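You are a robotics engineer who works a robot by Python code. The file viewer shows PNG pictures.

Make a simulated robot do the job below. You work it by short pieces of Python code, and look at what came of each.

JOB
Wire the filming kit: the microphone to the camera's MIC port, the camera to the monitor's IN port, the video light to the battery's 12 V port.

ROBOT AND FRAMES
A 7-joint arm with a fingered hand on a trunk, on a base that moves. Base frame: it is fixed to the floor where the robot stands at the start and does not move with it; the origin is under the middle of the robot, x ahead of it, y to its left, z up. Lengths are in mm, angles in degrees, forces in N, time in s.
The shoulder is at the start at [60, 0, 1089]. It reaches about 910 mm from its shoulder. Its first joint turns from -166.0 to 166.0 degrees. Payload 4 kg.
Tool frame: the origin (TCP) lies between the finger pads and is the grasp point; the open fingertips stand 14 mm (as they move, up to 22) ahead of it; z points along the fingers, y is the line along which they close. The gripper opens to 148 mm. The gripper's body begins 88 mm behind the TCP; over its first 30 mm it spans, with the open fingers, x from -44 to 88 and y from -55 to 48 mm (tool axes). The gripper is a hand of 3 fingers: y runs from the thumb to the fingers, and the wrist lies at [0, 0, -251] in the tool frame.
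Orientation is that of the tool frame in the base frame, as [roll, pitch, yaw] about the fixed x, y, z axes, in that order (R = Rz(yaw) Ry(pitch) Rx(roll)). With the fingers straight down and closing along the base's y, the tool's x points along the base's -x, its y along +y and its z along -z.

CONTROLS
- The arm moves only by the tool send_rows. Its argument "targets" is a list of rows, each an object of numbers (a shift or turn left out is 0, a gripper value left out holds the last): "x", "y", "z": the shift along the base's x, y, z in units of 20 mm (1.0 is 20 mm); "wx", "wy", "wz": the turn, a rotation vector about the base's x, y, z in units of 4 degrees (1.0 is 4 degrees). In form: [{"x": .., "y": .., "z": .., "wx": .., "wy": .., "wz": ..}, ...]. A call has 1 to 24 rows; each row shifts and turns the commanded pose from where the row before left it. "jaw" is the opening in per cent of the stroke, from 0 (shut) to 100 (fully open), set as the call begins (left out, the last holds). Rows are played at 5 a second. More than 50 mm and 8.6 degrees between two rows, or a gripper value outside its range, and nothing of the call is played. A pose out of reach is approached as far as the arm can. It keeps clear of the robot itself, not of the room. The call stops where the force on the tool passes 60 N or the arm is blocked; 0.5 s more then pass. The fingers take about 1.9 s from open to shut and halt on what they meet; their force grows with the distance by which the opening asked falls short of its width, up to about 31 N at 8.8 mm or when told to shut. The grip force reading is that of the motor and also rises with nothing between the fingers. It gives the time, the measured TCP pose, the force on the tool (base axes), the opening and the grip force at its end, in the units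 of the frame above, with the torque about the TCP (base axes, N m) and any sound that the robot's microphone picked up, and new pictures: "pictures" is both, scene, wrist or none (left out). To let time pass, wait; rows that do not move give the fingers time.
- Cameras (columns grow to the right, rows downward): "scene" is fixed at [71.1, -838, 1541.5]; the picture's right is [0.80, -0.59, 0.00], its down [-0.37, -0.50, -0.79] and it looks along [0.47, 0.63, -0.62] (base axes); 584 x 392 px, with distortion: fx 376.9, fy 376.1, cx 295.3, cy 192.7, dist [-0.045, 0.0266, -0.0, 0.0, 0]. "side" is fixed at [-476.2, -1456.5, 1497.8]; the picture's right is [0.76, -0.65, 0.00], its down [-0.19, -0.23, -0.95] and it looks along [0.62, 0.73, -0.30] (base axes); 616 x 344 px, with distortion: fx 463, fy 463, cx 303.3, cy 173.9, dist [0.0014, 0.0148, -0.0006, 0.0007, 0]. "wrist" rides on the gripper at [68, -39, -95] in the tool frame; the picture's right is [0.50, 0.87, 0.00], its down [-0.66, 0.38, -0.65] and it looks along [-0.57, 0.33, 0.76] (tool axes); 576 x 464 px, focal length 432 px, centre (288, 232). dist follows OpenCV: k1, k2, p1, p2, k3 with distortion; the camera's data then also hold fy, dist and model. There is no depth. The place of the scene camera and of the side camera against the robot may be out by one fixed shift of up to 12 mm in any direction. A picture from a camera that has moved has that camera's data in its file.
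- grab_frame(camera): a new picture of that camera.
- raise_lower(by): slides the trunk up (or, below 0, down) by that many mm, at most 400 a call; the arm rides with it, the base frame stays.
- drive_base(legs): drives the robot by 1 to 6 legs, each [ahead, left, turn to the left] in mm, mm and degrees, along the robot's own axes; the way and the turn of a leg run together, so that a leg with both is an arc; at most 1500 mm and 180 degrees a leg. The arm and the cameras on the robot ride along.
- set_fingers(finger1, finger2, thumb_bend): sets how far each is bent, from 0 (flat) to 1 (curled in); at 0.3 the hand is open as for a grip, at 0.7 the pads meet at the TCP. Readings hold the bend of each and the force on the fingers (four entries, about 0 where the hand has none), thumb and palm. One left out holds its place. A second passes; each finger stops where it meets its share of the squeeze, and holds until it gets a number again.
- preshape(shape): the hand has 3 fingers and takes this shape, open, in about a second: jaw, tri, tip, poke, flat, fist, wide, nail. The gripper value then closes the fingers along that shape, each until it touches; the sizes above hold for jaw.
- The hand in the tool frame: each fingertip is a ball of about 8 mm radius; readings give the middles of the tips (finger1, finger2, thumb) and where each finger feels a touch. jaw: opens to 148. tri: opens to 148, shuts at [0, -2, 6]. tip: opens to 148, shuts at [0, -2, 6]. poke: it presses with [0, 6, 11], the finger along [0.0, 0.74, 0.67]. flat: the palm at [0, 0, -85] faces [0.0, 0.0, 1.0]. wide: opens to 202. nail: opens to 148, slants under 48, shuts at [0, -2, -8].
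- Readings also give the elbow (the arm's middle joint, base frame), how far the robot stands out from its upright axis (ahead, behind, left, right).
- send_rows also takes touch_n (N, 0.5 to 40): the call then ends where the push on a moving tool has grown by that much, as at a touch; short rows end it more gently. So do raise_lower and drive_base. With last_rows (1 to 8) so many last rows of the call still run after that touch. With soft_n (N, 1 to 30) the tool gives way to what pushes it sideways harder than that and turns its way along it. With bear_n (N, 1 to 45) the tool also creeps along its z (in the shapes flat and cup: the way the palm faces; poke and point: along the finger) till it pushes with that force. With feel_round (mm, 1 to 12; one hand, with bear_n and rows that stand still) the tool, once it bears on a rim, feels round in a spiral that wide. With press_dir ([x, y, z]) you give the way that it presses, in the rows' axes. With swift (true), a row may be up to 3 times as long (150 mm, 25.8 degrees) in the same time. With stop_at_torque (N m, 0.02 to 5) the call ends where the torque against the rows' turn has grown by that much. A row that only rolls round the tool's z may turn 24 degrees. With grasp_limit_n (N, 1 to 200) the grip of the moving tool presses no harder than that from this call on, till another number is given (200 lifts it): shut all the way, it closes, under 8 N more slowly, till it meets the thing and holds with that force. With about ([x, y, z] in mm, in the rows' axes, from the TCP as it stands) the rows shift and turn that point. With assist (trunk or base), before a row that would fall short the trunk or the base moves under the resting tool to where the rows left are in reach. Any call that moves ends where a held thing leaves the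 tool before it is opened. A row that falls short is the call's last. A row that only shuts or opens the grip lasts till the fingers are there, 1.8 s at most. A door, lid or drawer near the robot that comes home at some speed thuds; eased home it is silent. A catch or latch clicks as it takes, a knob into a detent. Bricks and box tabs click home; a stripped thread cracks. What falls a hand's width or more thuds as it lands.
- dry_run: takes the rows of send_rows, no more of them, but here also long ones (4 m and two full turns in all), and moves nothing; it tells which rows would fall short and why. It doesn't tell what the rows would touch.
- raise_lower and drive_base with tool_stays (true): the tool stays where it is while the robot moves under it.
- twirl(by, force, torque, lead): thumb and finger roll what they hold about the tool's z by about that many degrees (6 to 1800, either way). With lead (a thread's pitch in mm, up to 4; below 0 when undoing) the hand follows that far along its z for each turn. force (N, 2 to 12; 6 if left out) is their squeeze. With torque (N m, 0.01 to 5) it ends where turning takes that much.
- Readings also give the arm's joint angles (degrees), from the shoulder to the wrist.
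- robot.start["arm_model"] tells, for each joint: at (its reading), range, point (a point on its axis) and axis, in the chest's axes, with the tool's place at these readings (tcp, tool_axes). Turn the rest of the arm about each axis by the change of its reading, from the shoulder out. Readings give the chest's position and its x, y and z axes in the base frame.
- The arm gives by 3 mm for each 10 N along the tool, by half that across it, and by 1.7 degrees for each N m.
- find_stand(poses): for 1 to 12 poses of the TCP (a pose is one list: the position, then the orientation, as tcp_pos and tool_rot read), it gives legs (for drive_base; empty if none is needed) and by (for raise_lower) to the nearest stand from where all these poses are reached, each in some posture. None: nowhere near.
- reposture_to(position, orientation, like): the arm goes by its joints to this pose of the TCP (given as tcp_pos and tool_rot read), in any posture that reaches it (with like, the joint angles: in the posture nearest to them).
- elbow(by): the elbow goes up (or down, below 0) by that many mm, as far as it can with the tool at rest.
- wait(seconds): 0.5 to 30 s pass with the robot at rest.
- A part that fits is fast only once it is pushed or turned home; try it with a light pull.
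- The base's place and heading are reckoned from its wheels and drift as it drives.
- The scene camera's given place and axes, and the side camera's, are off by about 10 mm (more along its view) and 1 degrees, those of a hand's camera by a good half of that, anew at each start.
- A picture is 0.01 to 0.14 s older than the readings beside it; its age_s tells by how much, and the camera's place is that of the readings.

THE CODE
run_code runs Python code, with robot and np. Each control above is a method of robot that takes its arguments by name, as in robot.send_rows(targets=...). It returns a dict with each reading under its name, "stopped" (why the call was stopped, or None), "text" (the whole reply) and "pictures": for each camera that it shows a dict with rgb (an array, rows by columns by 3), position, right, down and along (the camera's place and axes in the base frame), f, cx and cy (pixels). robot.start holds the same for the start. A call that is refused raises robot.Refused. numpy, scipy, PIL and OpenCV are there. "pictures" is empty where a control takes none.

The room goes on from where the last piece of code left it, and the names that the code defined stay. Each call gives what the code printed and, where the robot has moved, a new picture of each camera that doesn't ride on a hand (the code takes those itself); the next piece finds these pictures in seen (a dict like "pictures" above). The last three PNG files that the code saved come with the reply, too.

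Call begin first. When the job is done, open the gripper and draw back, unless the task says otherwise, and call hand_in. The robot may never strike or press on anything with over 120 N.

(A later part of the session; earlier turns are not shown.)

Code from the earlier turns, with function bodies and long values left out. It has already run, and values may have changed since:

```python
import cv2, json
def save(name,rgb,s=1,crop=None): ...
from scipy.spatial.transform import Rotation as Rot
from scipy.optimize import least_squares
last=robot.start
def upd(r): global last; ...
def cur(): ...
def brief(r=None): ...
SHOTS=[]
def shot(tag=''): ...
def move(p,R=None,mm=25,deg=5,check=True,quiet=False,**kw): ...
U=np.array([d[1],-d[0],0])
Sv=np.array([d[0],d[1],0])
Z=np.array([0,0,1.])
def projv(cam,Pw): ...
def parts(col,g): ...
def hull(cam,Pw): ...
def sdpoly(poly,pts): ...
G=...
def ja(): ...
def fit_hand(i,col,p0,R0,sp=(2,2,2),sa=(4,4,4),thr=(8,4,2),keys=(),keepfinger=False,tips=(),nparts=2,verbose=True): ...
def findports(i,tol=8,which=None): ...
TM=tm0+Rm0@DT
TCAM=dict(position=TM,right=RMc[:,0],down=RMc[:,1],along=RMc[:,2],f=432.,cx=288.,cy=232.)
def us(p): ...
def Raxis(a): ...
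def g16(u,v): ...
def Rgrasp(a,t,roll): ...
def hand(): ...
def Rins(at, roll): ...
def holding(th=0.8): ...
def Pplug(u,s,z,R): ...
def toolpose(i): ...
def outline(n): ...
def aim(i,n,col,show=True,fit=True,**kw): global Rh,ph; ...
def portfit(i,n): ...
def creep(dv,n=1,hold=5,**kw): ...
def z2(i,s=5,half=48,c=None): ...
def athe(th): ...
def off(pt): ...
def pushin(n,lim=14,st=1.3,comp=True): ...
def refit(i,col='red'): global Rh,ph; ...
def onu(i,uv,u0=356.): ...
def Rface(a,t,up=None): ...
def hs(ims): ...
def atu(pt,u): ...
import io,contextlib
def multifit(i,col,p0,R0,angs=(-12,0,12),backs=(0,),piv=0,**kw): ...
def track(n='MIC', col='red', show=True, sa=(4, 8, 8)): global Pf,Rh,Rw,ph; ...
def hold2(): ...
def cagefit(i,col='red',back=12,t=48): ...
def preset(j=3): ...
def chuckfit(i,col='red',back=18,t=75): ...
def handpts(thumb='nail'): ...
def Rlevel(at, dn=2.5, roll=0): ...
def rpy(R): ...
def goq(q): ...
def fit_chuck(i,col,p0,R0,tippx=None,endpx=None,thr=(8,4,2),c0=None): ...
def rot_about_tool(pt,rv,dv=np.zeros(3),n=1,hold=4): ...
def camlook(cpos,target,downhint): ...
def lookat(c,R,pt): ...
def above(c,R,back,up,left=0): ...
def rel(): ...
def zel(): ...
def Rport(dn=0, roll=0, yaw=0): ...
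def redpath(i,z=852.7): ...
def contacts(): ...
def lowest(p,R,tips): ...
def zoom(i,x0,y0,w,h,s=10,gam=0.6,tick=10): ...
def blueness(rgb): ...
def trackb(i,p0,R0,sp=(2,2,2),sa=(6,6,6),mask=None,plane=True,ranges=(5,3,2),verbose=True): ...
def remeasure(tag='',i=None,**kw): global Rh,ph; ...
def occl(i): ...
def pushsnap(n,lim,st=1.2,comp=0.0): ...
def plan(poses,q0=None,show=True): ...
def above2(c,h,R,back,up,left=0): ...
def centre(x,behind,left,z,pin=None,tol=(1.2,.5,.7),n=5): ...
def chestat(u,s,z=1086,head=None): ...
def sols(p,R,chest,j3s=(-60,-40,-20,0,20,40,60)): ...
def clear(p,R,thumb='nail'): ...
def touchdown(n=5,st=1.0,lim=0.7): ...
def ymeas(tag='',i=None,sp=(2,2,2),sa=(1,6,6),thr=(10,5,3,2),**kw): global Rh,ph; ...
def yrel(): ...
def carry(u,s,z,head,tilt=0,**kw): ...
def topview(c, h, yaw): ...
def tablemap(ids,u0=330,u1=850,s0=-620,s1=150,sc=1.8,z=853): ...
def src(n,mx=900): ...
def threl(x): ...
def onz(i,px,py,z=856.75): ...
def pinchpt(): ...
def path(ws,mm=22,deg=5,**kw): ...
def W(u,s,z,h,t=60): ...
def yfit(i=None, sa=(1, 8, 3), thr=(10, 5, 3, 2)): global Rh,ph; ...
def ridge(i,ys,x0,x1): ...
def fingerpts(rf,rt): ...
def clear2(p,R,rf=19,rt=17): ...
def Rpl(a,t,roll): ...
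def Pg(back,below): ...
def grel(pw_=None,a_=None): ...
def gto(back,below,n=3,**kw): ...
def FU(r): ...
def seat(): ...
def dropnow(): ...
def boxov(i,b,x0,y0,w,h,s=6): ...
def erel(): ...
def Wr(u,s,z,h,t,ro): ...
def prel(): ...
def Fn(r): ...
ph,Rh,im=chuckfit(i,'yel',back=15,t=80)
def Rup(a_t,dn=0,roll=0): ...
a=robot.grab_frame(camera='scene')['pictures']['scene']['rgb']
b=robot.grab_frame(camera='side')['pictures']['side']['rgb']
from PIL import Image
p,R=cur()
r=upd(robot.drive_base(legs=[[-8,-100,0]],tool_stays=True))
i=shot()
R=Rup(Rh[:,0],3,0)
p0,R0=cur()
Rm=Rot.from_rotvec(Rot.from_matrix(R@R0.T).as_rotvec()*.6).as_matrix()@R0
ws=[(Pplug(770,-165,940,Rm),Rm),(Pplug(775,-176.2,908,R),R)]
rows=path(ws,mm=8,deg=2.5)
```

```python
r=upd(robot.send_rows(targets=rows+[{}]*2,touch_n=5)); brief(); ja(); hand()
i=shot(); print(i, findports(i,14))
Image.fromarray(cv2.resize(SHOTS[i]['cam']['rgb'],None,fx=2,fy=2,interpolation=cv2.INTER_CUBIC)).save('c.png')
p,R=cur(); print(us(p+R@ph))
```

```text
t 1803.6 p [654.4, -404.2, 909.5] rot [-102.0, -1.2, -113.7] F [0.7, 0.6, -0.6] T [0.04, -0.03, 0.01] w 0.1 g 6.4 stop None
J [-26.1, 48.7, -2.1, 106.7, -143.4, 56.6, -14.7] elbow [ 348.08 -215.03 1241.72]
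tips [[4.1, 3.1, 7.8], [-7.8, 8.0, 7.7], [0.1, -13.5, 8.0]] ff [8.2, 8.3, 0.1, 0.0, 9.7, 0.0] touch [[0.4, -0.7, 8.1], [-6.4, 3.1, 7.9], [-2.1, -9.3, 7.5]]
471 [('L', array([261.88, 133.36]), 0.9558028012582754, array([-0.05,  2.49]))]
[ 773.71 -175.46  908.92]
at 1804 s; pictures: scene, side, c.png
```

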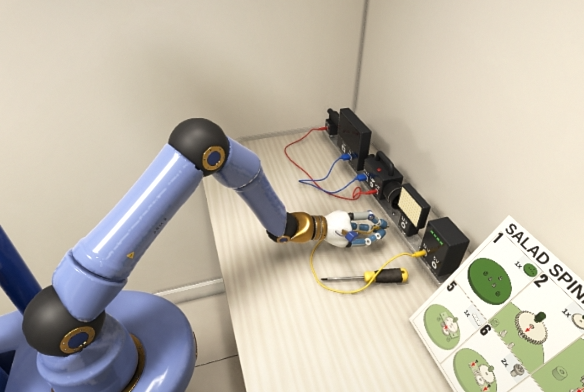

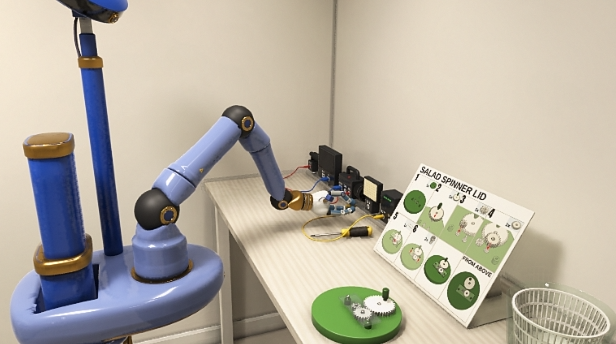

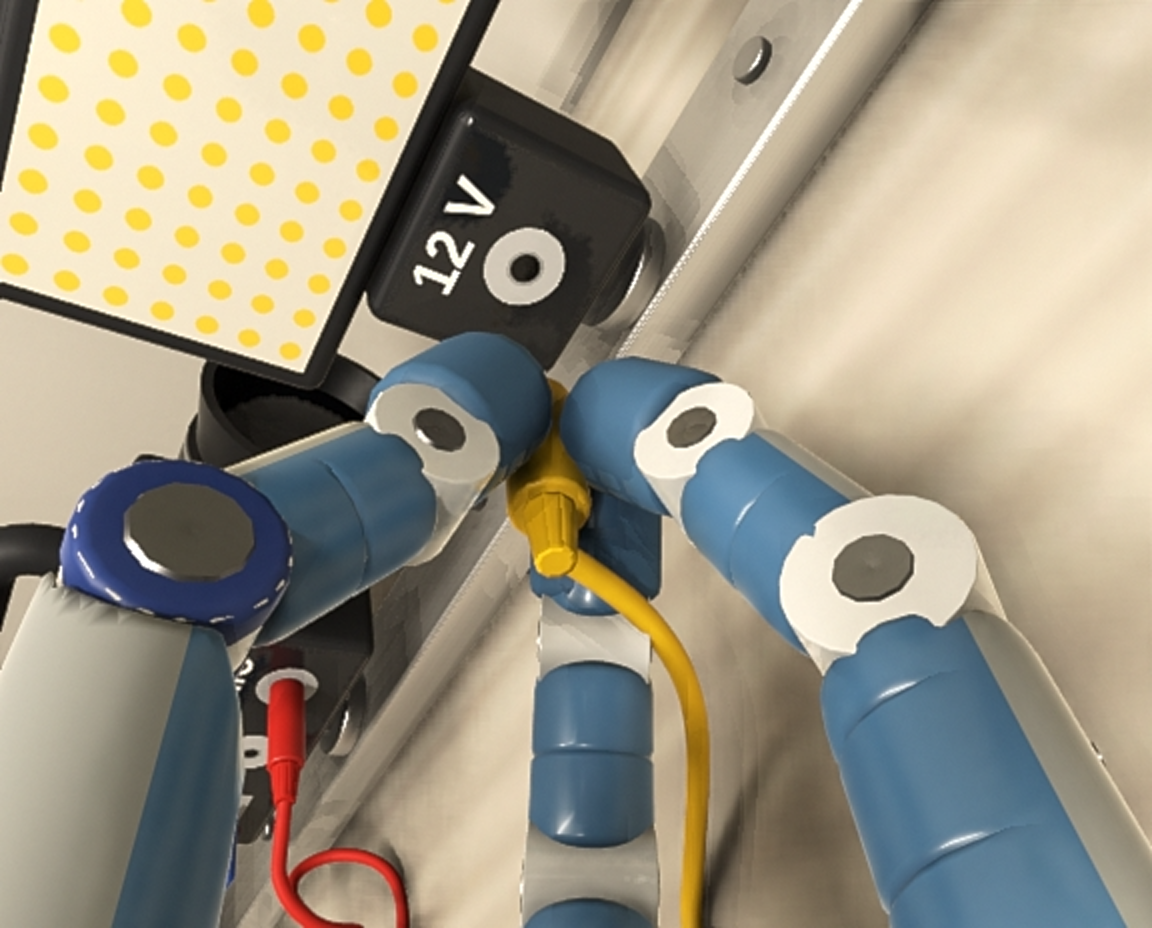

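```python
prev=None
for k,s in enumerate(SHOTS):
    t=s['tips']
    if t.shape==(3,3) and np.abs(t[:,0]).max()<12 and t[2,1]>-20:
        key=tuple(np.round(t[:,:2].ravel()/.8))
        if key!=prev: print(k,s['tag'],t.tolist(),us(s['p']).round(0))
        prev=key
```

```text
9], [-9.5, 5.5, 6.2], [-0.1, -9.8, -7.9]] [407. 296. 931.]
130  [[4.9, 5.9, 3.2], [-6.1, 6.8, 4.4], [0.0, -10.1, -8.2]] [340. 321. 821.]
131  [[6.9, 6.8, 5.1], [-7.5, -0.8, 7.2], [-0.1, -11.4, -7.2]] [340. 321. 821.]
135  [[6.9, 6.8, 5.1], [-7.8, -0.5, 5.7], [-0.1, -11.4, -7.2]] [748. 358. 899.]
143  [[5.5, 7.8, 4.1], [-5.7, -1.3, 6.3], [-0.9, -9.9, -8.0]] [805. 356. 899.]
146  [[5.5, 7.8, 4.1], [-5.7, -1.3, 6.3], [-0.5, -10.2, -8.8]] [806. 356. 898.]
148  [[8.1, 2.3, 8.0], [-6.4, 2.5, 3.7], [-0.4, -13.2, -6.8]] [804. 357. 899.]
149  [[8.9, 2.3, 6.5], [-6.4, 2.5, 3.7], [0.0, -11.6, -7.5]] [808. 359. 898.]
150  [[8.1, 3.1, 6.6], [-5.9, 2.5, 5.5], [0.0, -11.6, -7.5]] [813. 358. 899.]
153  [[9.2, 2.6, 6.5], [-8.0, 3.6, 7.6], [-0.3, -12.4, -6.1]] [794. 349. 905.]
154  [[8.2, 5.5, 5.9], [-10.4, 5.2, 5.6], [-0.3, -12.4, -6.1]] [798. 350. 906.]
155  [[7.8, 4.0, 6.7], [-10.7, 3.5, 6.4], [-0.3, -12.4, -6.1]] [797. 350. 904.]
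157  [[10.6, 3.6, 6.4], [-6.6, 3.4, 6.3], [-0.3, -12.4, -6.1]] [797. 352. 905.]
158  [[10.1, 1.7, 5.5], [-7.4, 2.9, 5.4], [-0.3, -12.4, -6.1]] [799. 352. 905.]
159  [[7.4, 5.9, 5.7], [-8.9, 4.2, 4.5], [-0.3, -12.4, -6.1]] [802. 352. 903.]
160  [[10.2, 3.4, 5.4], [-6.0, 2.8, 6.8], [-0.3, -12.4, -6.1]] [802. 354. 902.]
161  [[10.2, 3.4, 5.4], [-5.9, 4.3, 6.0], [-0.3, -12.4, -6.1]] [803. 353. 902.]
162  [[8.6, -0.2, 5.4], [-4.8, 4.0, 6.9], [-0.3, -12.4, -6.1]] [800. 353. 902.]
165  [[8.8, 6.2, 8.5], [-8.8, 5.3, 7.8], [-0.3, -12.4, -6.1]] [798. 348. 906.]
166  [[9.0, 8.4, 7.6], [-8.3, 8.5, 6.7], [-0.3, -12.4, -6.1]] [802. 349. 907.]
171  [[10.3, 5.6, 5.9], [-9.8, 7.2, 5.5], [-0.3, -12.4, -6.1]] [426. 196. 883.]
172  [[9.9, 6.3, 5.9], [-9.8, 7.2, 5.5], [-0.3, -12.4, -6.1]] [426. 196. 866.]
173  [[9.4, 5.3, 5.8], [-9.2, 5.1, 5.8], [-0.3, -12.4, -6.1]] [413. 198. 866.]
175  [[9.3, 4.9, 5.8], [-9.2, 5.1, 5.8], [-0.3, -12.4, -6.1]] [392. 207. 866.]
176  [[8.7, 5.9, 6.2], [-8.2, 4.8, 5.8], [-0.3, -12.4, -6.1]] [381. 207. 867.]
177  [[8.5, 4.7, 6.1], [-8.3, 4.3, 6.7], [-0.3, -12.4, -6.1]] [367. 210. 867.]
178  [[9.0, 4.8, 6.6], [-7.3, 4.8, 6.2], [-0.3, -12.4, -6.1]] [360. 212. 867.]
179  [[9.0, 4.8, 6.6], [-8.9, 4.3, 6.1], [-0.3, -12.4, -6.1]] [355. 213. 866.]
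187  [[9.5, 5.4, 6.2], [-8.5, 6.4, 4.9], [-0.3, -12.4, -6.1]] [344. 215. 846.]
188  [[8.7, 1.4, 7.1], [-9.6, 14.8, 7.3], [-0.3, -12.4, -6.1]] [342. 214. 841.]
192  [[8.8, 4.7, 5.2], [-7.3, 4.1, 5.4], [-0.2, -11.6, -6.6]] [343. 208. 826.]
201  [[11.9, 6.9, 5.8], [-11.6, 7.4, 6.1], [-0.2, -11.6, -6.6]] [345. 212. 793.]
202  [[10.1, 5.3, 8.2], [-8.3, 4.8, 6.6], [0.0, -12.1, -5.9]] [345. 212. 793.]
205  [[10.7, 6.2, 5.5], [-10.7, 5.7, 6.3], [0.0, -12.1, -5.9]] [347. 212. 787.]
206  [[6.9, 3.6, 5.9], [-6.0, 3.4, 6.0], [-0.6, -12.9, -6.5]] [347. 212. 787.]
207  [[6.2, 3.8, 5.3], [-6.0, 3.4, 6.0], [-0.6, -12.9, -6.5]] [405. 202. 928.]
209  [[6.2, 3.8, 5.3], [-4.6, 4.3, 5.8], [-0.6, -12.9, -6.5]] [728. -34. 900.]
214  [[5.1, 4.4, 4.4], [-5.5, 4.5, 6.4], [-0.6, -12.9, -6.5]] [797. -30. 898.]
215  [[5.3, 3.3, 5.1], [-6.6, 1.9, 4.2], [-0.5, -14.0, -5.7]] [797. -30. 898.]
216  [[6.7, 2.8, 5.4], [-6.4, 1.9, 5.2], [-0.5, -14.0, -5.7]] [799. -32. 898.]
217  [[6.4, 4.4, 5.0], [-2.8, 7.7, 5.2], [0.0, -12.0, -7.3]] [803. -34. 897.]
218  [[7.5, 4.2, 6.2], [-5.5, 6.0, 7.7], [0.4, -12.5, -5.7]] [803. -34. 897.]
219  [[8.1, 4.8, 7.4], [-7.6, 3.6, 5.0], [0.4, -12.5, -5.7]] [806. -33. 897.]
220  [[8.1, 4.2, 5.9], [-7.4, 3.8, 5.1], [0.4, -12.5, -5.7]] [806. -33. 897.]
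221  [[8.8, 6.4, 7.0], [-8.2, 2.9, 2.3], [0.3, -11.9, -6.7]] [810. -32. 896.]
222  [[9.6, 6.2, 5.6], [-9.9, 5.7, 6.1], [-0.6, -12.4, -5.8]] [809. -31. 897.]
224  [[8.7, 5.5, 4.5], [-9.9, 5.7, 6.1], [-0.6, -12.4, -5.8]] [800. -30. 897.]
225  [[7.8, 4.1, 5.9], [-7.9, 2.8, 6.5], [0.4, -13.1, -5.9]] [800. -30. 897.]
227  [[7.4, 4.9, 5.2], [-8.2, 3.0, 6.5], [0.4, -13.1, -5.9]] [657.  32. 920.]
231  [[9.9, 3.6, 4.8], [-10.3, 3.1, 6.2], [0.4, -13.1, -5.9]] [566. 148. 888.]
233  [[10.5, 5.9, 6.1], [-10.3, 5.6, 5.9], [-0.3, -11.9, -6.0]] [337. 276. 794.]
242  [[8.3, 4.0, 3.7], [-9.9, 6.5, 3.2], [-0.8, -13.2, 4.2]] [357. 219. 694.]
243  [[8.4, 5.7, 4.8], [-10.1, 5.8, 5.5], [0.3, -13.5, 4.6]] [357. 219. 694.]
244  [[7.3, 3.8, 4.1], [-10.1, 5.8, 5.5], [-0.1, -11.8, 4.9]] [357. 219. 694.]
245  [[7.3, 3.8, 4.1], [-8.8, 6.5, 5.7], [-0.1, -11.8, 4.9]] [485. 149. 988.]
246  [[6.4, 2.9, 3.4], [-8.3, 6.5, 3.9], [0.1, -10.6, 5.0]] [652.   7. 995.]
252  [[5.3, 2.8, 4.1], [-9.5, 5.9, 5.0], [0.3, -11.1, 6.0]] [792. -32. 902.]
253  [[5.4, 2.4, 5.3], [-8.0, 6.6, 4.8], [0.6, -11.1, 5.8]] [796. -31. 902.]
256  [[5.4, 2.4, 5.3], [-7.4, 7.4, 4.4], [-0.1, -9.6, 5.5]] [805. -33. 900.]
266 closed2 [[3.8, 12.0, 4.7], [-11.8, 1.0, 10.0], [0.3, 27.4, -38.2]] [639. -92. 871.]
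297 chuck9 [[11.1, 6.4, 6.5], [-9.9, 5.5, 5.9], [-0.1, -7.2, 5.4]] [653. -61. 881.]
298 chuck14 [[11.1, 6.4, 6.5], [-9.8, 6.0, 6.0], [0.3, -7.0, 5.0]] [653. -61. 881.]
299 preVID [[11.1, 5.9, 4.4], [-9.3, 4.6, 5.9], [0.0, -6.4, 5.4]] [756.  52. 931.]
300 aimVID [[11.1, 5.9, 4.4], [-9.3, 4.6, 5.9], [0.0, -6.9, 4.5]] [788.  52. 901.]
302 inVID [[10.0, 6.1, 4.4], [-9.3, 4.6, 5.9], [0.0, -6.5, 5.1]] [804.  52. 901.]
304 homeVID [[10.0, 6.1, 4.4], [-10.4, 6.2, 5.1], [0.5, -6.3, 5.0]] [810.  51. 900.]
311 chuck5 [[10.9, 5.1, 5.9], [-10.5, 5.0, 7.3], [0.3, -9.9, 4.0]] [ 599. -157.  872.]
312 chuck13 [[10.6, 3.8, 6.0], [-10.1, 4.3, 5.9], [0.3, -8.7, 4.9]] [ 597. -158.  880.]
317 chuck13 [[9.1, 3.8, 6.0], [-11.8, 5.2, 5.9], [-0.1, -7.1, 4.6]] [ 596. -157.  881.]
321 chuck13 [[9.9, 5.0, 6.5], [-11.3, 5.4, 5.9], [-0.7, -6.7, 3.4]] [ 587. -160.  880.]
323 aimIN [[9.9, 5.0, 6.5], [-11.3, 5.4, 5.9], [0.1, -6.6, 5.5]] [788. 170. 902.]
324 aimIN [[9.9, 5.0, 6.5], [-11.3, 6.4, 6.0], [0.1, -6.6, 5.5]] [796. 170. 903.]
326 inIN2 [[9.8, 5.2, 5.1], [-11.3, 6.4, 6.0], [-0.2, -7.0, 3.9]] [807. 170. 902.]
327 homeIN [[10.3, 5.6, 5.2], [-11.6, 6.6, 4.8], [0.0, -5.9, 3.7]] [809. 171. 902.]
328 pullIN [[10.3, 5.6, 5.2], [-11.6, 6.6, 4.8], [-0.9, -6.9, 5.2]] [808. 169. 901.]
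374 nail [[9.7, 4.7, -8.0], [-9.8, 6.7, -7.2], [-0.1, -10.6, -7.9]] [ 562. -398.  899.]
381 pinch [[11.2, 9.3, 6.3], [-11.0, 8.6, 5.8], [-0.3, -16.9, 5.7]] [ 538. -495.  881.]
386 y [[10.9, 9.2, 6.4], [-11.0, 8.6, 5.8], [-0.3, -16.9, 5.7]] [ 796. -275.  914.]
387 y [[10.1, 6.1, 5.7], [-10.0, 5.7, 6.2], [-0.3, -16.9, 5.7]] [ 797. -276.  914.]
393 pinch [[9.9, 4.3, 7.3], [-10.5, 4.1, 7.2], [-0.3, -19.9, 5.8]] [ 797. -275.  896.]
394  [[11.3, 5.1, 7.1], [-11.3, 5.2, 7.2], [-0.3, -19.9, 5.8]] [ 796. -277.  897.]
395  [[11.3, 5.1, 7.1], [-10.4, 4.8, 6.3], [-0.3, -19.9, 5.8]] [ 795. -276.  902.]
396  [[11.3, 5.1, 7.1], [-9.5, 6.4, 6.9], [-0.3, -19.9, 5.8]] [ 796. -275.  905.]
397 y [[10.7, 5.1, 6.5], [-10.8, 5.0, 6.2], [0.4, -10.9, 6.1]] [ 796. -276.  907.]
398 y [[11.0, 3.8, 7.1], [-9.6, 4.4, 6.2], [0.7, -10.2, 5.2]] [ 796. -276.  906.]
399 y [[10.4, 6.1, 6.8], [-9.6, 4.4, 6.2], [-0.1, -9.0, 5.2]] [ 799. -275.  905.]
400 y [[9.9, 5.9, 6.7], [-10.3, 6.0, 7.3], [-0.1, -9.0, 5.2]] [ 805. -275.  906.]
412 y [[4.7, -3.5, 6.0], [-9.3, 3.6, 5.9], [-0.4, -16.8, 5.7]] [702.   5. 881.]
418 y [[11.2, 2.8, 8.5], [-4.8, 0.7, 6.4], [0.1, -17.5, 5.9]] [704.  -8. 866.]
419 y [[11.6, 3.5, 8.6], [-4.8, 0.7, 6.4], [0.1, -17.5, 5.9]] [704.  -7. 879.]
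421 y [[10.9, 2.9, 9.1], [-3.6, 1.6, 6.7], [0.1, -17.5, 5.9]] [ 742. -174.  915.]
428 y [[4.2, 1.6, 7.5], [-8.5, 4.9, 6.7], [0.1, -17.5, 5.9]] [ 782. -173.  908.]
438 cable [[7.3, 4.4, -7.1], [-6.8, 3.7, -7.9], [0.2, -9.2, -7.2]] [ 712. -147.  850.]
439 cable [[7.3, 4.4, -7.1], [-6.4, 5.0, -7.2], [0.1, -7.9, -6.5]] [ 668. -146.  850.]
465 chuck [[8.4, 0.8, 9.7], [-10.1, 4.0, 8.9], [0.3, -16.1, 10.1]] [ 832. -121. 1003.]
466 chuck [[7.0, 1.2, 10.3], [-9.5, 5.1, 8.4], [0.0, -16.1, 9.7]] [ 831. -114. 1011.]
467 chuck [[5.5, 3.5, 8.9], [-7.9, 6.7, 7.5], [-0.7, -14.2, 8.1]] [ 831. -114. 1011.]
468 chuck [[5.5, 3.5, 8.9], [-8.2, 7.4, 8.5], [0.1, -13.5, 8.0]] [ 761. -121.  992.]
471  [[4.1, 3.1, 7.8], [-7.8, 8.0, 7.7], [0.1, -13.5, 8.0]] [ 750. -178.  909.]
at 1804 s; pictures: none, as the robot has not moved
```

```python
print(last['bend'])
r=upd(robot.set_fingers(finger1=0.70)); print(r['stopped'],r['bend']); hand()
i=shot(); 
Image.fromarray(hs([zoom(471,200,130,160,190,s=4),zoom(i,200,130,160,190,s=4)])).save('c.png')
```

```text
[0.7, 0.68, 0.69]
None [0.68, 0.67, 0.7]
tips [[7.1, 6.3, 9.3], [-7.1, 10.0, 8.2], [-0.5, -11.1, 7.3]] ff [1.9, 6.9, 0.0, 0.0, 7.9, 0.1] touch [[1.2, 1.8, 8.1], [-5.5, 5.6, 8.1], [-1.4, -6.4, 7.8]]
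at 1805 s; pictures: scene, side, c.png
```

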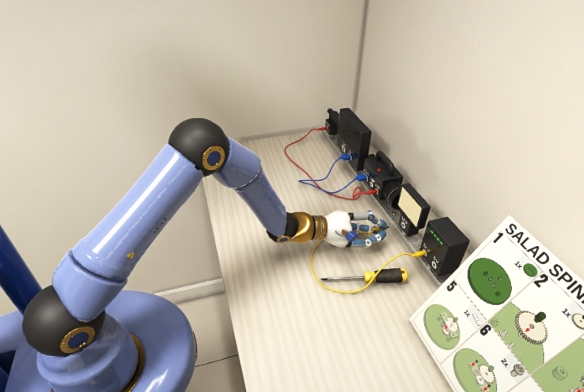

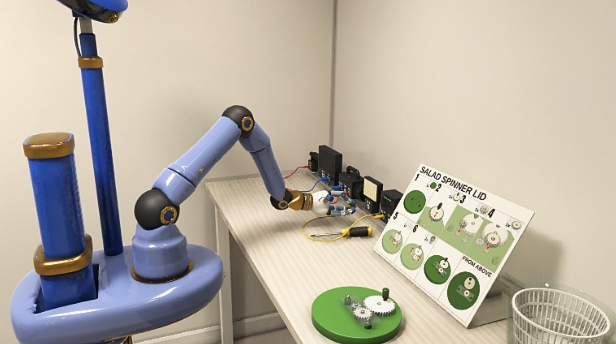

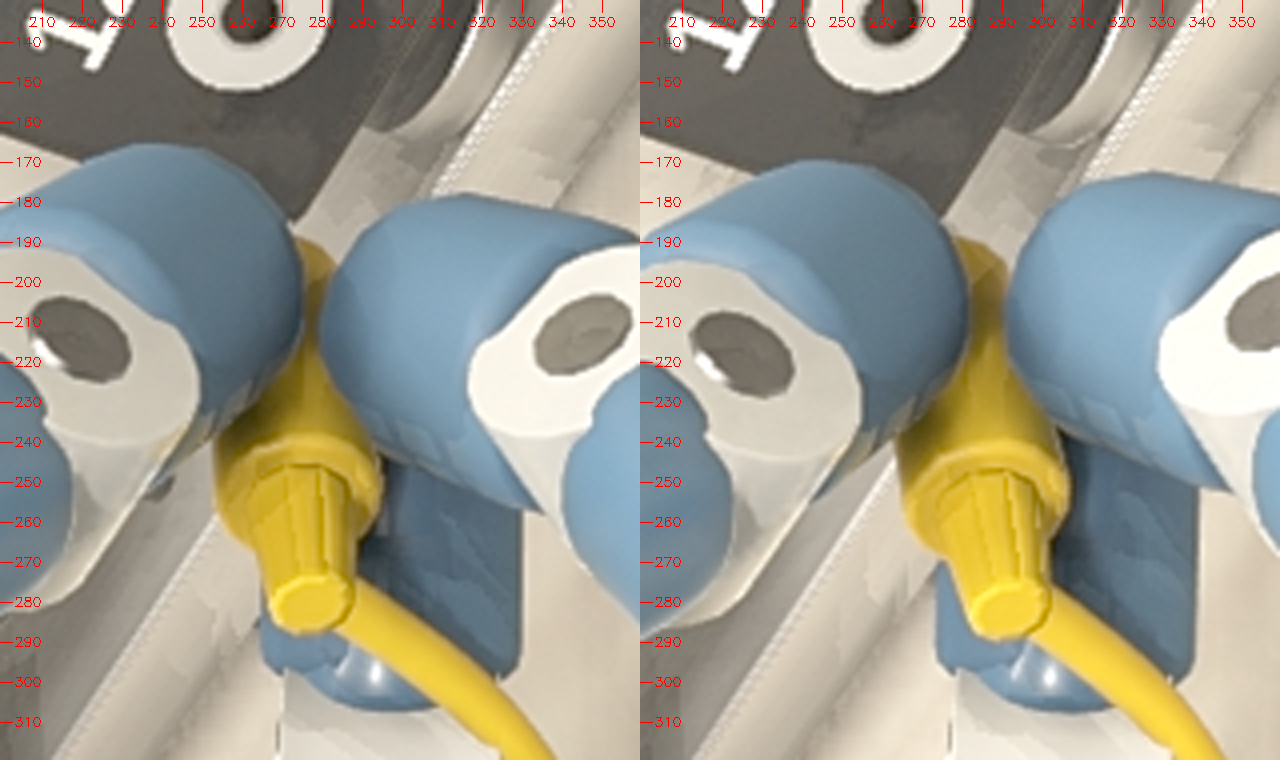

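```python
R0=Raxis(athe(90-80)); 
bs=multifit(i,'yel',np.array([-3.5,-0.7,8])+R0[:,0]*15,R0,angs=(-7,7),backs=(-3,3),piv=-15)
m=np.array([-3.5,-0.7,8])
for n,p,R,im in bs[:6]:
    a=R[:,0]; d=m-p; al=d@a; print(n,'back %.1f'%-al,'off',-(d-al*a),'t %.1f ax %.1f'%(np.degrees(np.arctan2(a[2],-a[1])),np.degrees(np.arcsin(a[0]))),'tip',p+a*10.4)
Image.fromarray(hs([b[3] for b in bs[:2]])).save('c.png')
```

```text
78 back 15.3 off [-0.78  1.25  0.13] t 81.3 ax -4.7 tip [-6.38 -3.32 33.45]
78 back 15.3 off [-0.81  1.26  0.13] t 81.1 ax -4.5 tip [-6.35 -3.43 33.48]
78 back 15.4 off [-0.84  1.27  0.14] t 80.9 ax -4.4 tip [-6.31 -3.48 33.5 ]
77 back 15.5 off [-0.97  1.39  0.15] t 81.0 ax -4.4 tip [-6.44 -3.35 33.69]
77 back 15.3 off [-0.8   1.26  0.13] t 81.2 ax -4.6 tip [-6.35 -3.37 33.47]
77 back 15.6 off [-1.02  1.39  0.16] t 80.5 ax -4.1 tip [-6.38 -3.57 33.73]
at 1805 s; pictures: c.png
```

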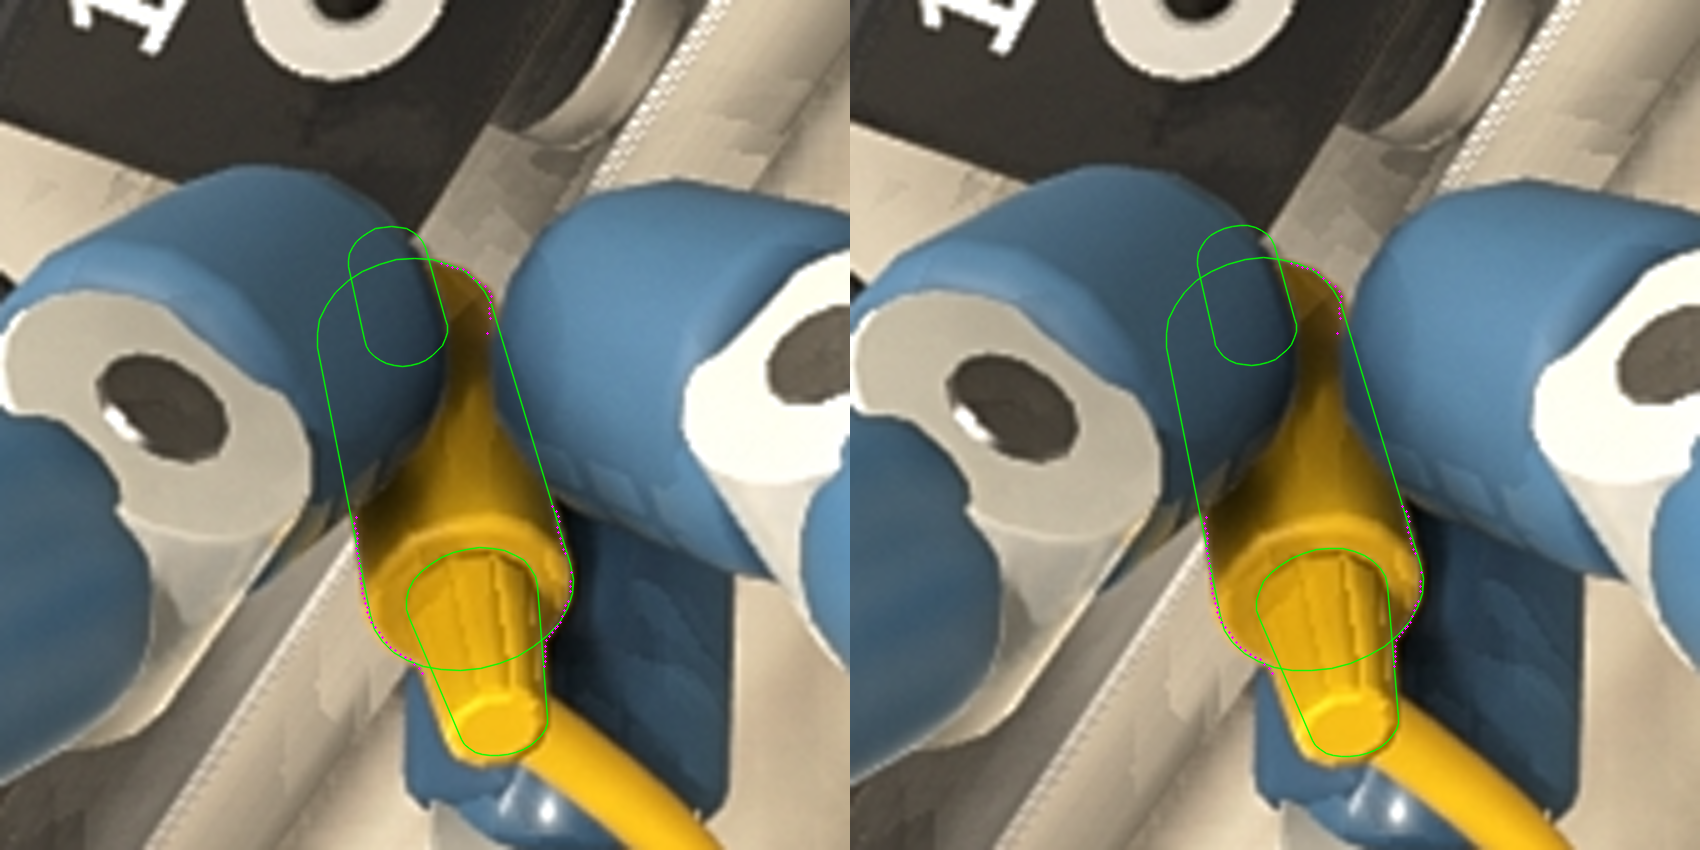

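```python
ph,Rh=bs[0][1],bs[0][2]
los=(ph-TM)/np.linalg.norm(ph-TM); ph=ph-los*1.0
R=Rup(Rh[:,0],1.5,0)
d,im=aim(i,'L','yel',fit=False)
pt=Pplug(825.4-10.4-11,-176.2,900.1,R); print(clear2(pt,R))
r=move(pt,R,mm=6,deg=2,touch_n=3); hand()
i=shot(); 
d,im=aim(i,'L','yel',fit=False)
Image.fromarray(hs([im,zoom(i,200,110,160,210,s=4)])).save('c.png')
```

```text
ring scale 0.984 port-tip (u,s,z) [41.52  0.09 -6.26] | axis left -1.0 up -3.4 | los [ 0.8   0.42 -0.42] | port corr [-0.43  0.81 -0.28] 64 | if touching: port-tip [ -0.   -21.9   15.76]
face 26.8 f2 d, table 19 palm, handle 38.5 f0 p
t 1806.3 p [684.2, -416.8, 901.8] rot [-100.3, -1.1, -112.8] F [0.2, -0.2, -0.2] T [-0.01, 0.04, 0.0] w 3.6 g 8.0 stop None
tips [[7.1, 6.3, 9.3], [-6.9, 9.3, 8.3], [-0.5, -11.1, 7.3]] ff [1.9, 7.0, 0.0, 0.1, 7.9, 0.0] touch [[2.4, 2.4, 8.6], [-5.3, 4.8, 8.3], [-0.9, -6.3, 8.0]]
ring scale 0.963 port-tip (u,s,z) [10.1   1.45 -0.09] | axis left -0.1 up -1.7 | los [ 0.81  0.44 -0.4 ] | port corr [-0.08  0.05 -0.43] 40 | if touching: port-tip [ 0.   -4.02  4.93]
at 1806 s; pictures: scene, side, c.png
```

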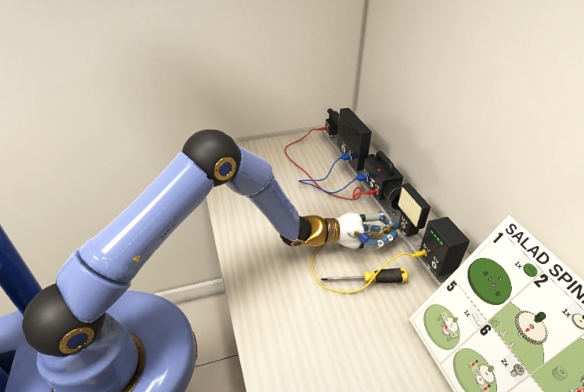

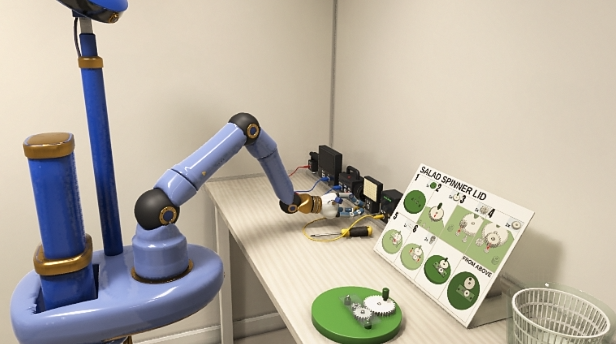

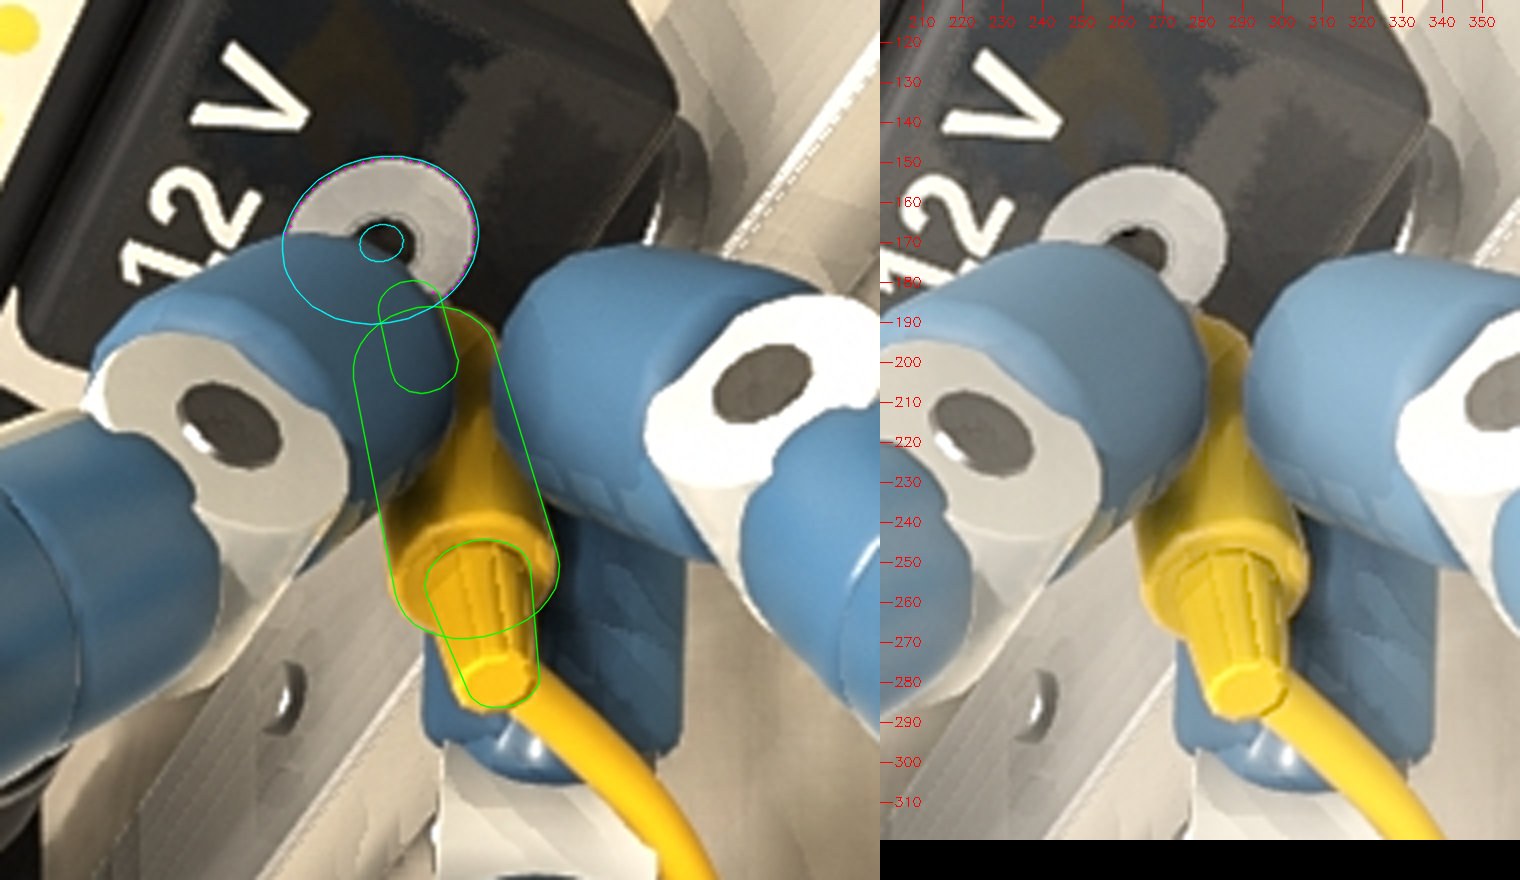

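```python
def refit(i,m=None):
    global ph,Rh
    with contextlib.redirect_stdout(io.StringIO()):
        p,R,im=fit_hand(i,'yel',ph,Rh,sp=(1.5,1.5,1.5),sa=(4,4,4),thr=(8,4,2))
    ph,Rh=p,R; a=R[:,0]
    print('ph',ph,'t %.1f ax %.1f'%(np.degrees(np.arctan2(a[2],-a[1])),np.degrees(np.arcsin(a[0]))),'tip',p+a*10.4,'at z=8',p-a*(p[2]-8)/a[2])
refit(i)
d,im=aim(i,'L','yel',fit=False)
r=creep((d[0]-3.5)*U+d[1]*Sv+d[2]*Z,3,2,touch_n=2); hand()
i=shot(); refit(i); d,im=aim(i,'L','yel',fit=False)
Image.fromarray(hs([im,zoom(i,220,120,110,140,s=6,gam=.45)])).save('c.png')
```

```text
ph [-4.92 -1.54 23.2 ] t 82.1 ax -3.2 tip [-5.51 -2.96 33.49] at z=8 [-4.06  0.57  8.  ]
ring scale 0.963 port-tip (u,s,z) [9.42 1.86 0.68] | axis left -1.6 up -2.5 | los [ 0.81  0.43 -0.4 ] | port corr [-0.08  0.05 -0.43] 40 | if touching: port-tip [ 0.   -3.18  5.39]
F(u,s,z) [0.08 0.23 0.23] ff [1.8, 7.0, 0.0, 0.0, 8.0, 0.0]  
tips [[7.1, 6.3, 9.3], [-6.9, 9.3, 8.3], [-0.5, -11.1, 7.3]] ff [1.8, 7.0, 0.0, 0.0, 8.0, 0.0] touch [[1.1, 2.3, 7.3], [-5.1, 4.8, 7.6], [-1.5, -6.2, 8.1]]
ph [-5.37 -0.56 23.35] t 84.6 ax -4.2 tip [-6.14 -1.53 33.67] at z=8 [-4.24  0.89  8.  ]
ring scale 0.966 port-tip (u,s,z) [ 3.49 -0.65  1.51] | axis left -0.7 up -4.9 | los [ 0.8   0.43 -0.41] | port corr [ 0.05 -0.19 -0.37] 35 | if touching: port-tip [-0.   -2.53  3.3 ]
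at 1807 s; pictures: scene, side, c.png
```

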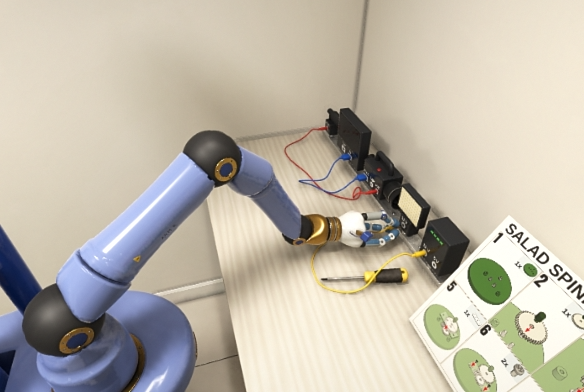

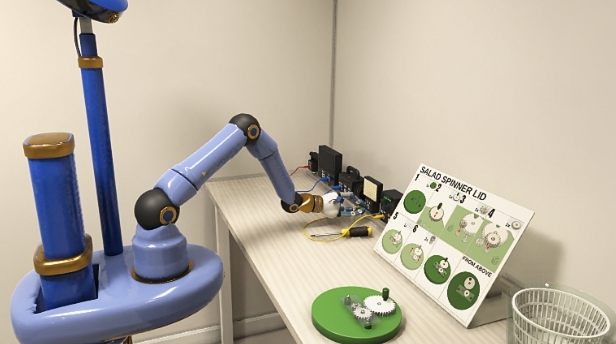

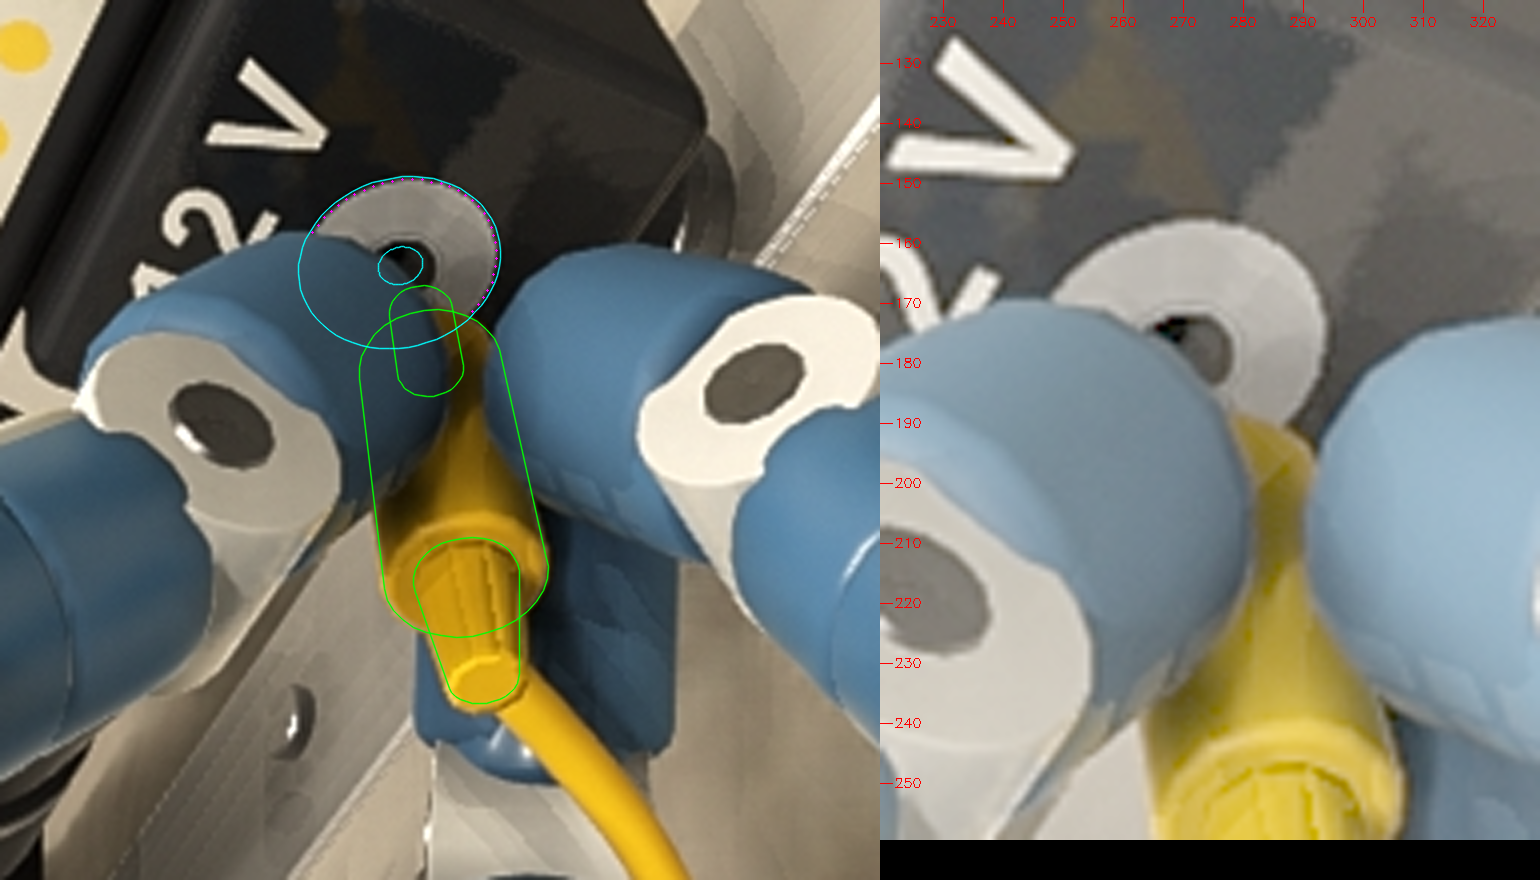

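```python
print(G['yel'])
Image.fromarray(hs([zoom(i-1,255,175,65,125,s=8,gam=.9),zoom(i,255,175,65,125,s=8,gam=.9)])).save('c.png')
```

```text
{'L': 25.35, 'r': 5.9, 'b0': 3.8, 'b1': 2.4, 'bl': 10, 'pr': 2.75, 'pl': 10.4}
at 1807 s; pictures: c.png
```

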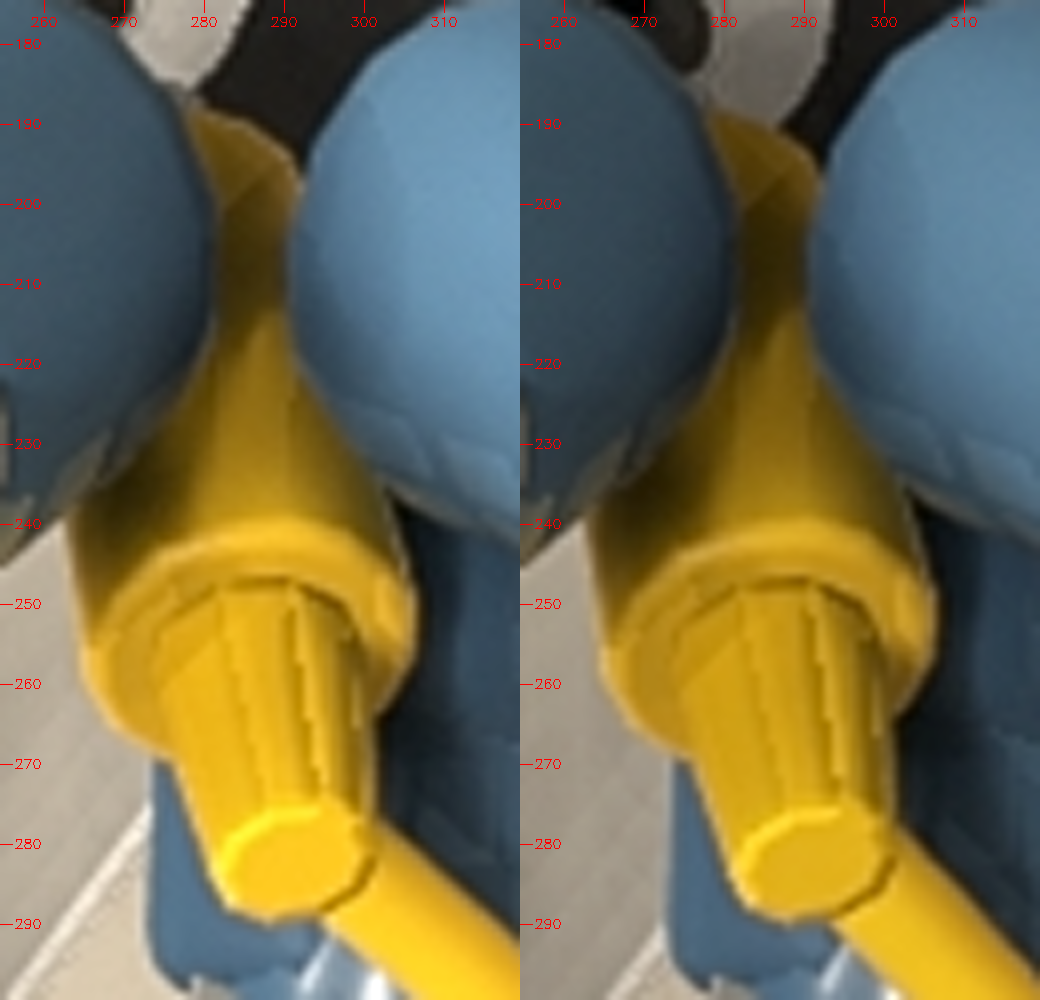

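```python
def manfit(i,body,rear,cap,mid,smid=.6,p0=None,R0=None):
    p0=ph if p0 is None else p0; R0=Rh if R0 is None else R0; g=G['yel']
    def mk(x): return p0+x[:3],R0@Rot.from_rotvec([0,x[3],x[4]],degrees=True).as_matrix()
    def f(x):
        p,R=mk(x); a=R[:,0]
        r1=sdpoly(hull(TCAM,parts('yel',g)[0]@R.T+p),np.array(body,float))/.5
        r2=(projv(TCAM,p-a*g['L'])[0]-rear)/.6
        r3=(projv(TCAM,p-a*(g['L']+x[5]))[0]-cap)/.5
        d=np.array(mid)-p; r4=(d-a*(d@a))/smid
        return np.r_[r1,r2,r3,r4,(x[5]-10.3)/.6]
    so=least_squares(f,np.r_[np.zeros(5),10]); p,R=mk(so.x); a=R[:,0]
    print('ph',p,'t %.1f ax %.1f'%(np.degrees(np.arctan2(a[2],-a[1])),np.degrees(np.arcsin(a[0]))),'tip',p+a*10.4,'at z=8',p-a*(p[2]-8)/a[2],'bl',so.x[5],'res',so.fun.round(1))
    return p,R
body=[(279,188.3),(285,190.2),(290,193.5),(292,196.5),(263.3,242),(264.3,253),(303,236),(306,246),(266,262.5),(273,269),(305,259)]
ph,Rh=manfit(i,body,(285.8,254.5),(291.3,282.3),(-3.6,-0.8,7.8))
d,im=aim(i,'L','yel',fit=False); Image.fromarray(im).save('c.png')
```

```text
ph [-4.25 -1.7  21.33] t 84.5 ax -5.9 tip [-5.31 -2.7  31.63] at z=8 [-2.88 -0.41  8.  ] bl 10.662383926838492 res [ 0.5 -0.2 -0.  -0.3 -1.3 -0.2  0.3  1.   0.9  1.1 -0.5  0.3  1.2  0.2
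 -0.2 -1.2 -0.7 -0.2  0.6]
ring scale 0.966 port-tip (u,s,z) [ 5.36 -0.01 -0.02] | axis left 1.0 up -4.8 | los [ 0.8   0.44 -0.41] | port corr [ 0.05 -0.19 -0.37] 35 | if touching: port-tip [ 0.   -2.92  2.7 ]
at 1807 s; pictures: c.png
```

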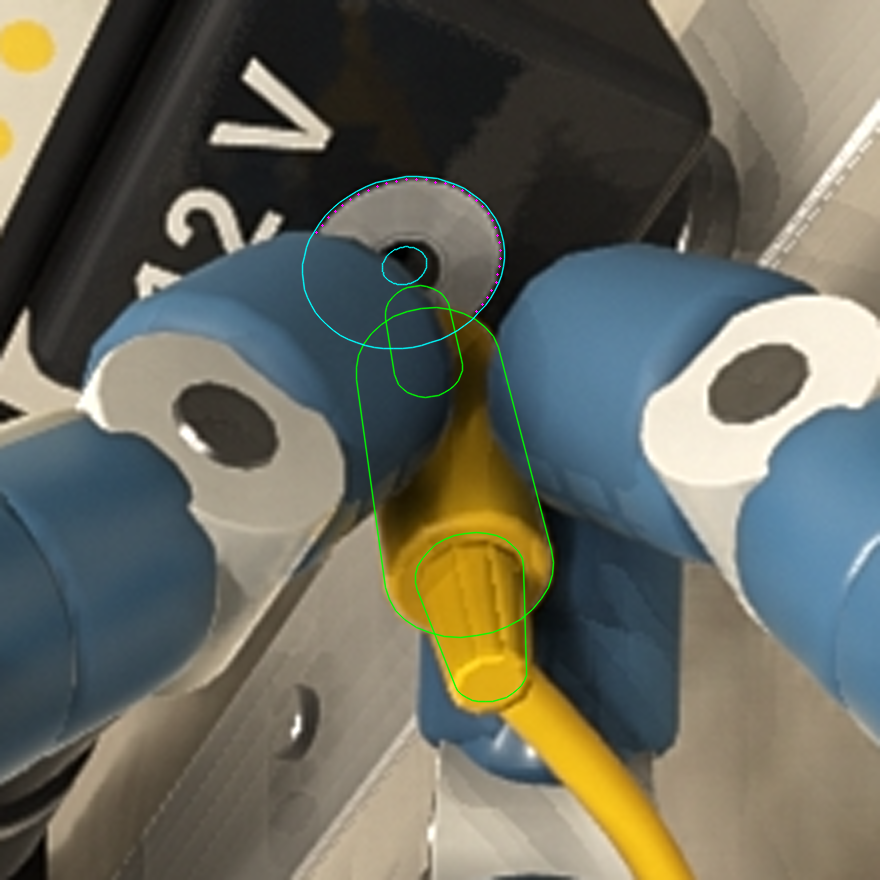

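```python
p,R=cur(); tip=p+R@(ph+Rh[:,0]*10.4)
Rn=Rot.from_rotvec(-Sv*1.5,degrees=True).as_matrix()@R
print('axis after',np.degrees(np.array([U,Sv,Z])@Rn@Rh[:,0]))
move(tip+U*1.5-Rn@(ph+Rh[:,0]*10.4),Rn,mm=2,deg=1)
u0=us(cur()[0])
for k in range(7):
    r=creep(1.2*U,1,2); print('  ',(us(cur()[0])-u0).round(1))
    if FU(r)<-1.5 or r['stopped']: break
hand()
i=shot(); d,im=aim(i,'L','yel',fit=False)
Image.fromarray(hs([im,zoom(i,240,150,90,145,s=6,gam=.7)])).save('c.png')
```

```text
axis after [57.19  0.99 -3.37]
t 1808.3 p [691.4, -416.6, 902.0] rot [-98.7, -1.1, -112.8] F [0.9, 0.2, 0.3] T [0.02, -0.01, 0.02] w 3.6 g 8.2 stop None
F(u,s,z) [ 0.11 -0.01  0.01] ff [2.0, 7.0, 0.1, 0.0, 8.0, 0.0]  
   [ 2.2  0.6 -0.3]
F(u,s,z) [ 0.12 -0.11 -0.24] ff [1.9, 6.9, 0.0, 0.0, 8.0, 0.0]  
   [ 2.9 -0.4  0.2]
F(u,s,z) [-0.13 -0.3   0.35] ff [1.9, 6.9, 0.1, 0.0, 8.3, 0.0]  
   [ 3.6  0.6 -0.6]
F(u,s,z) [-1.44 -0.63  0.42] ff [1.9, 7.0, 0.0, 0.0, 8.6, 0.0]  
   [ 4.9  1.1 -1.1]
F(u,s,z) [-1.84 -0.26 -0.46] ff [2.1, 7.1, 0.0, 0.0, 8.4, 0.1]  
   [ 5.4  0.9 -0.7]
tips [[7.4, 5.2, 8.7], [-6.9, 9.3, 8.3], [-0.5, -11.1, 7.3]] ff [2.1, 7.1, 0.0, 0.0, 8.4, 0.1] touch [[2.3, 1.7, 7.8], [-4.7, 5.0, 7.2], [-1.2, -6.1, 8.3]]
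ring scale 0.966 port-tip (u,s,z) [-1.48 -0.48  0.29] | axis left 1.0 up -3.3 | los [ 0.81  0.44 -0.39] | port corr [-0.35  0.87 -0.04] 21 | if touching: port-tip [-0.    0.32 -0.41]
at 1812 s; pictures: scene, side, c.png
```

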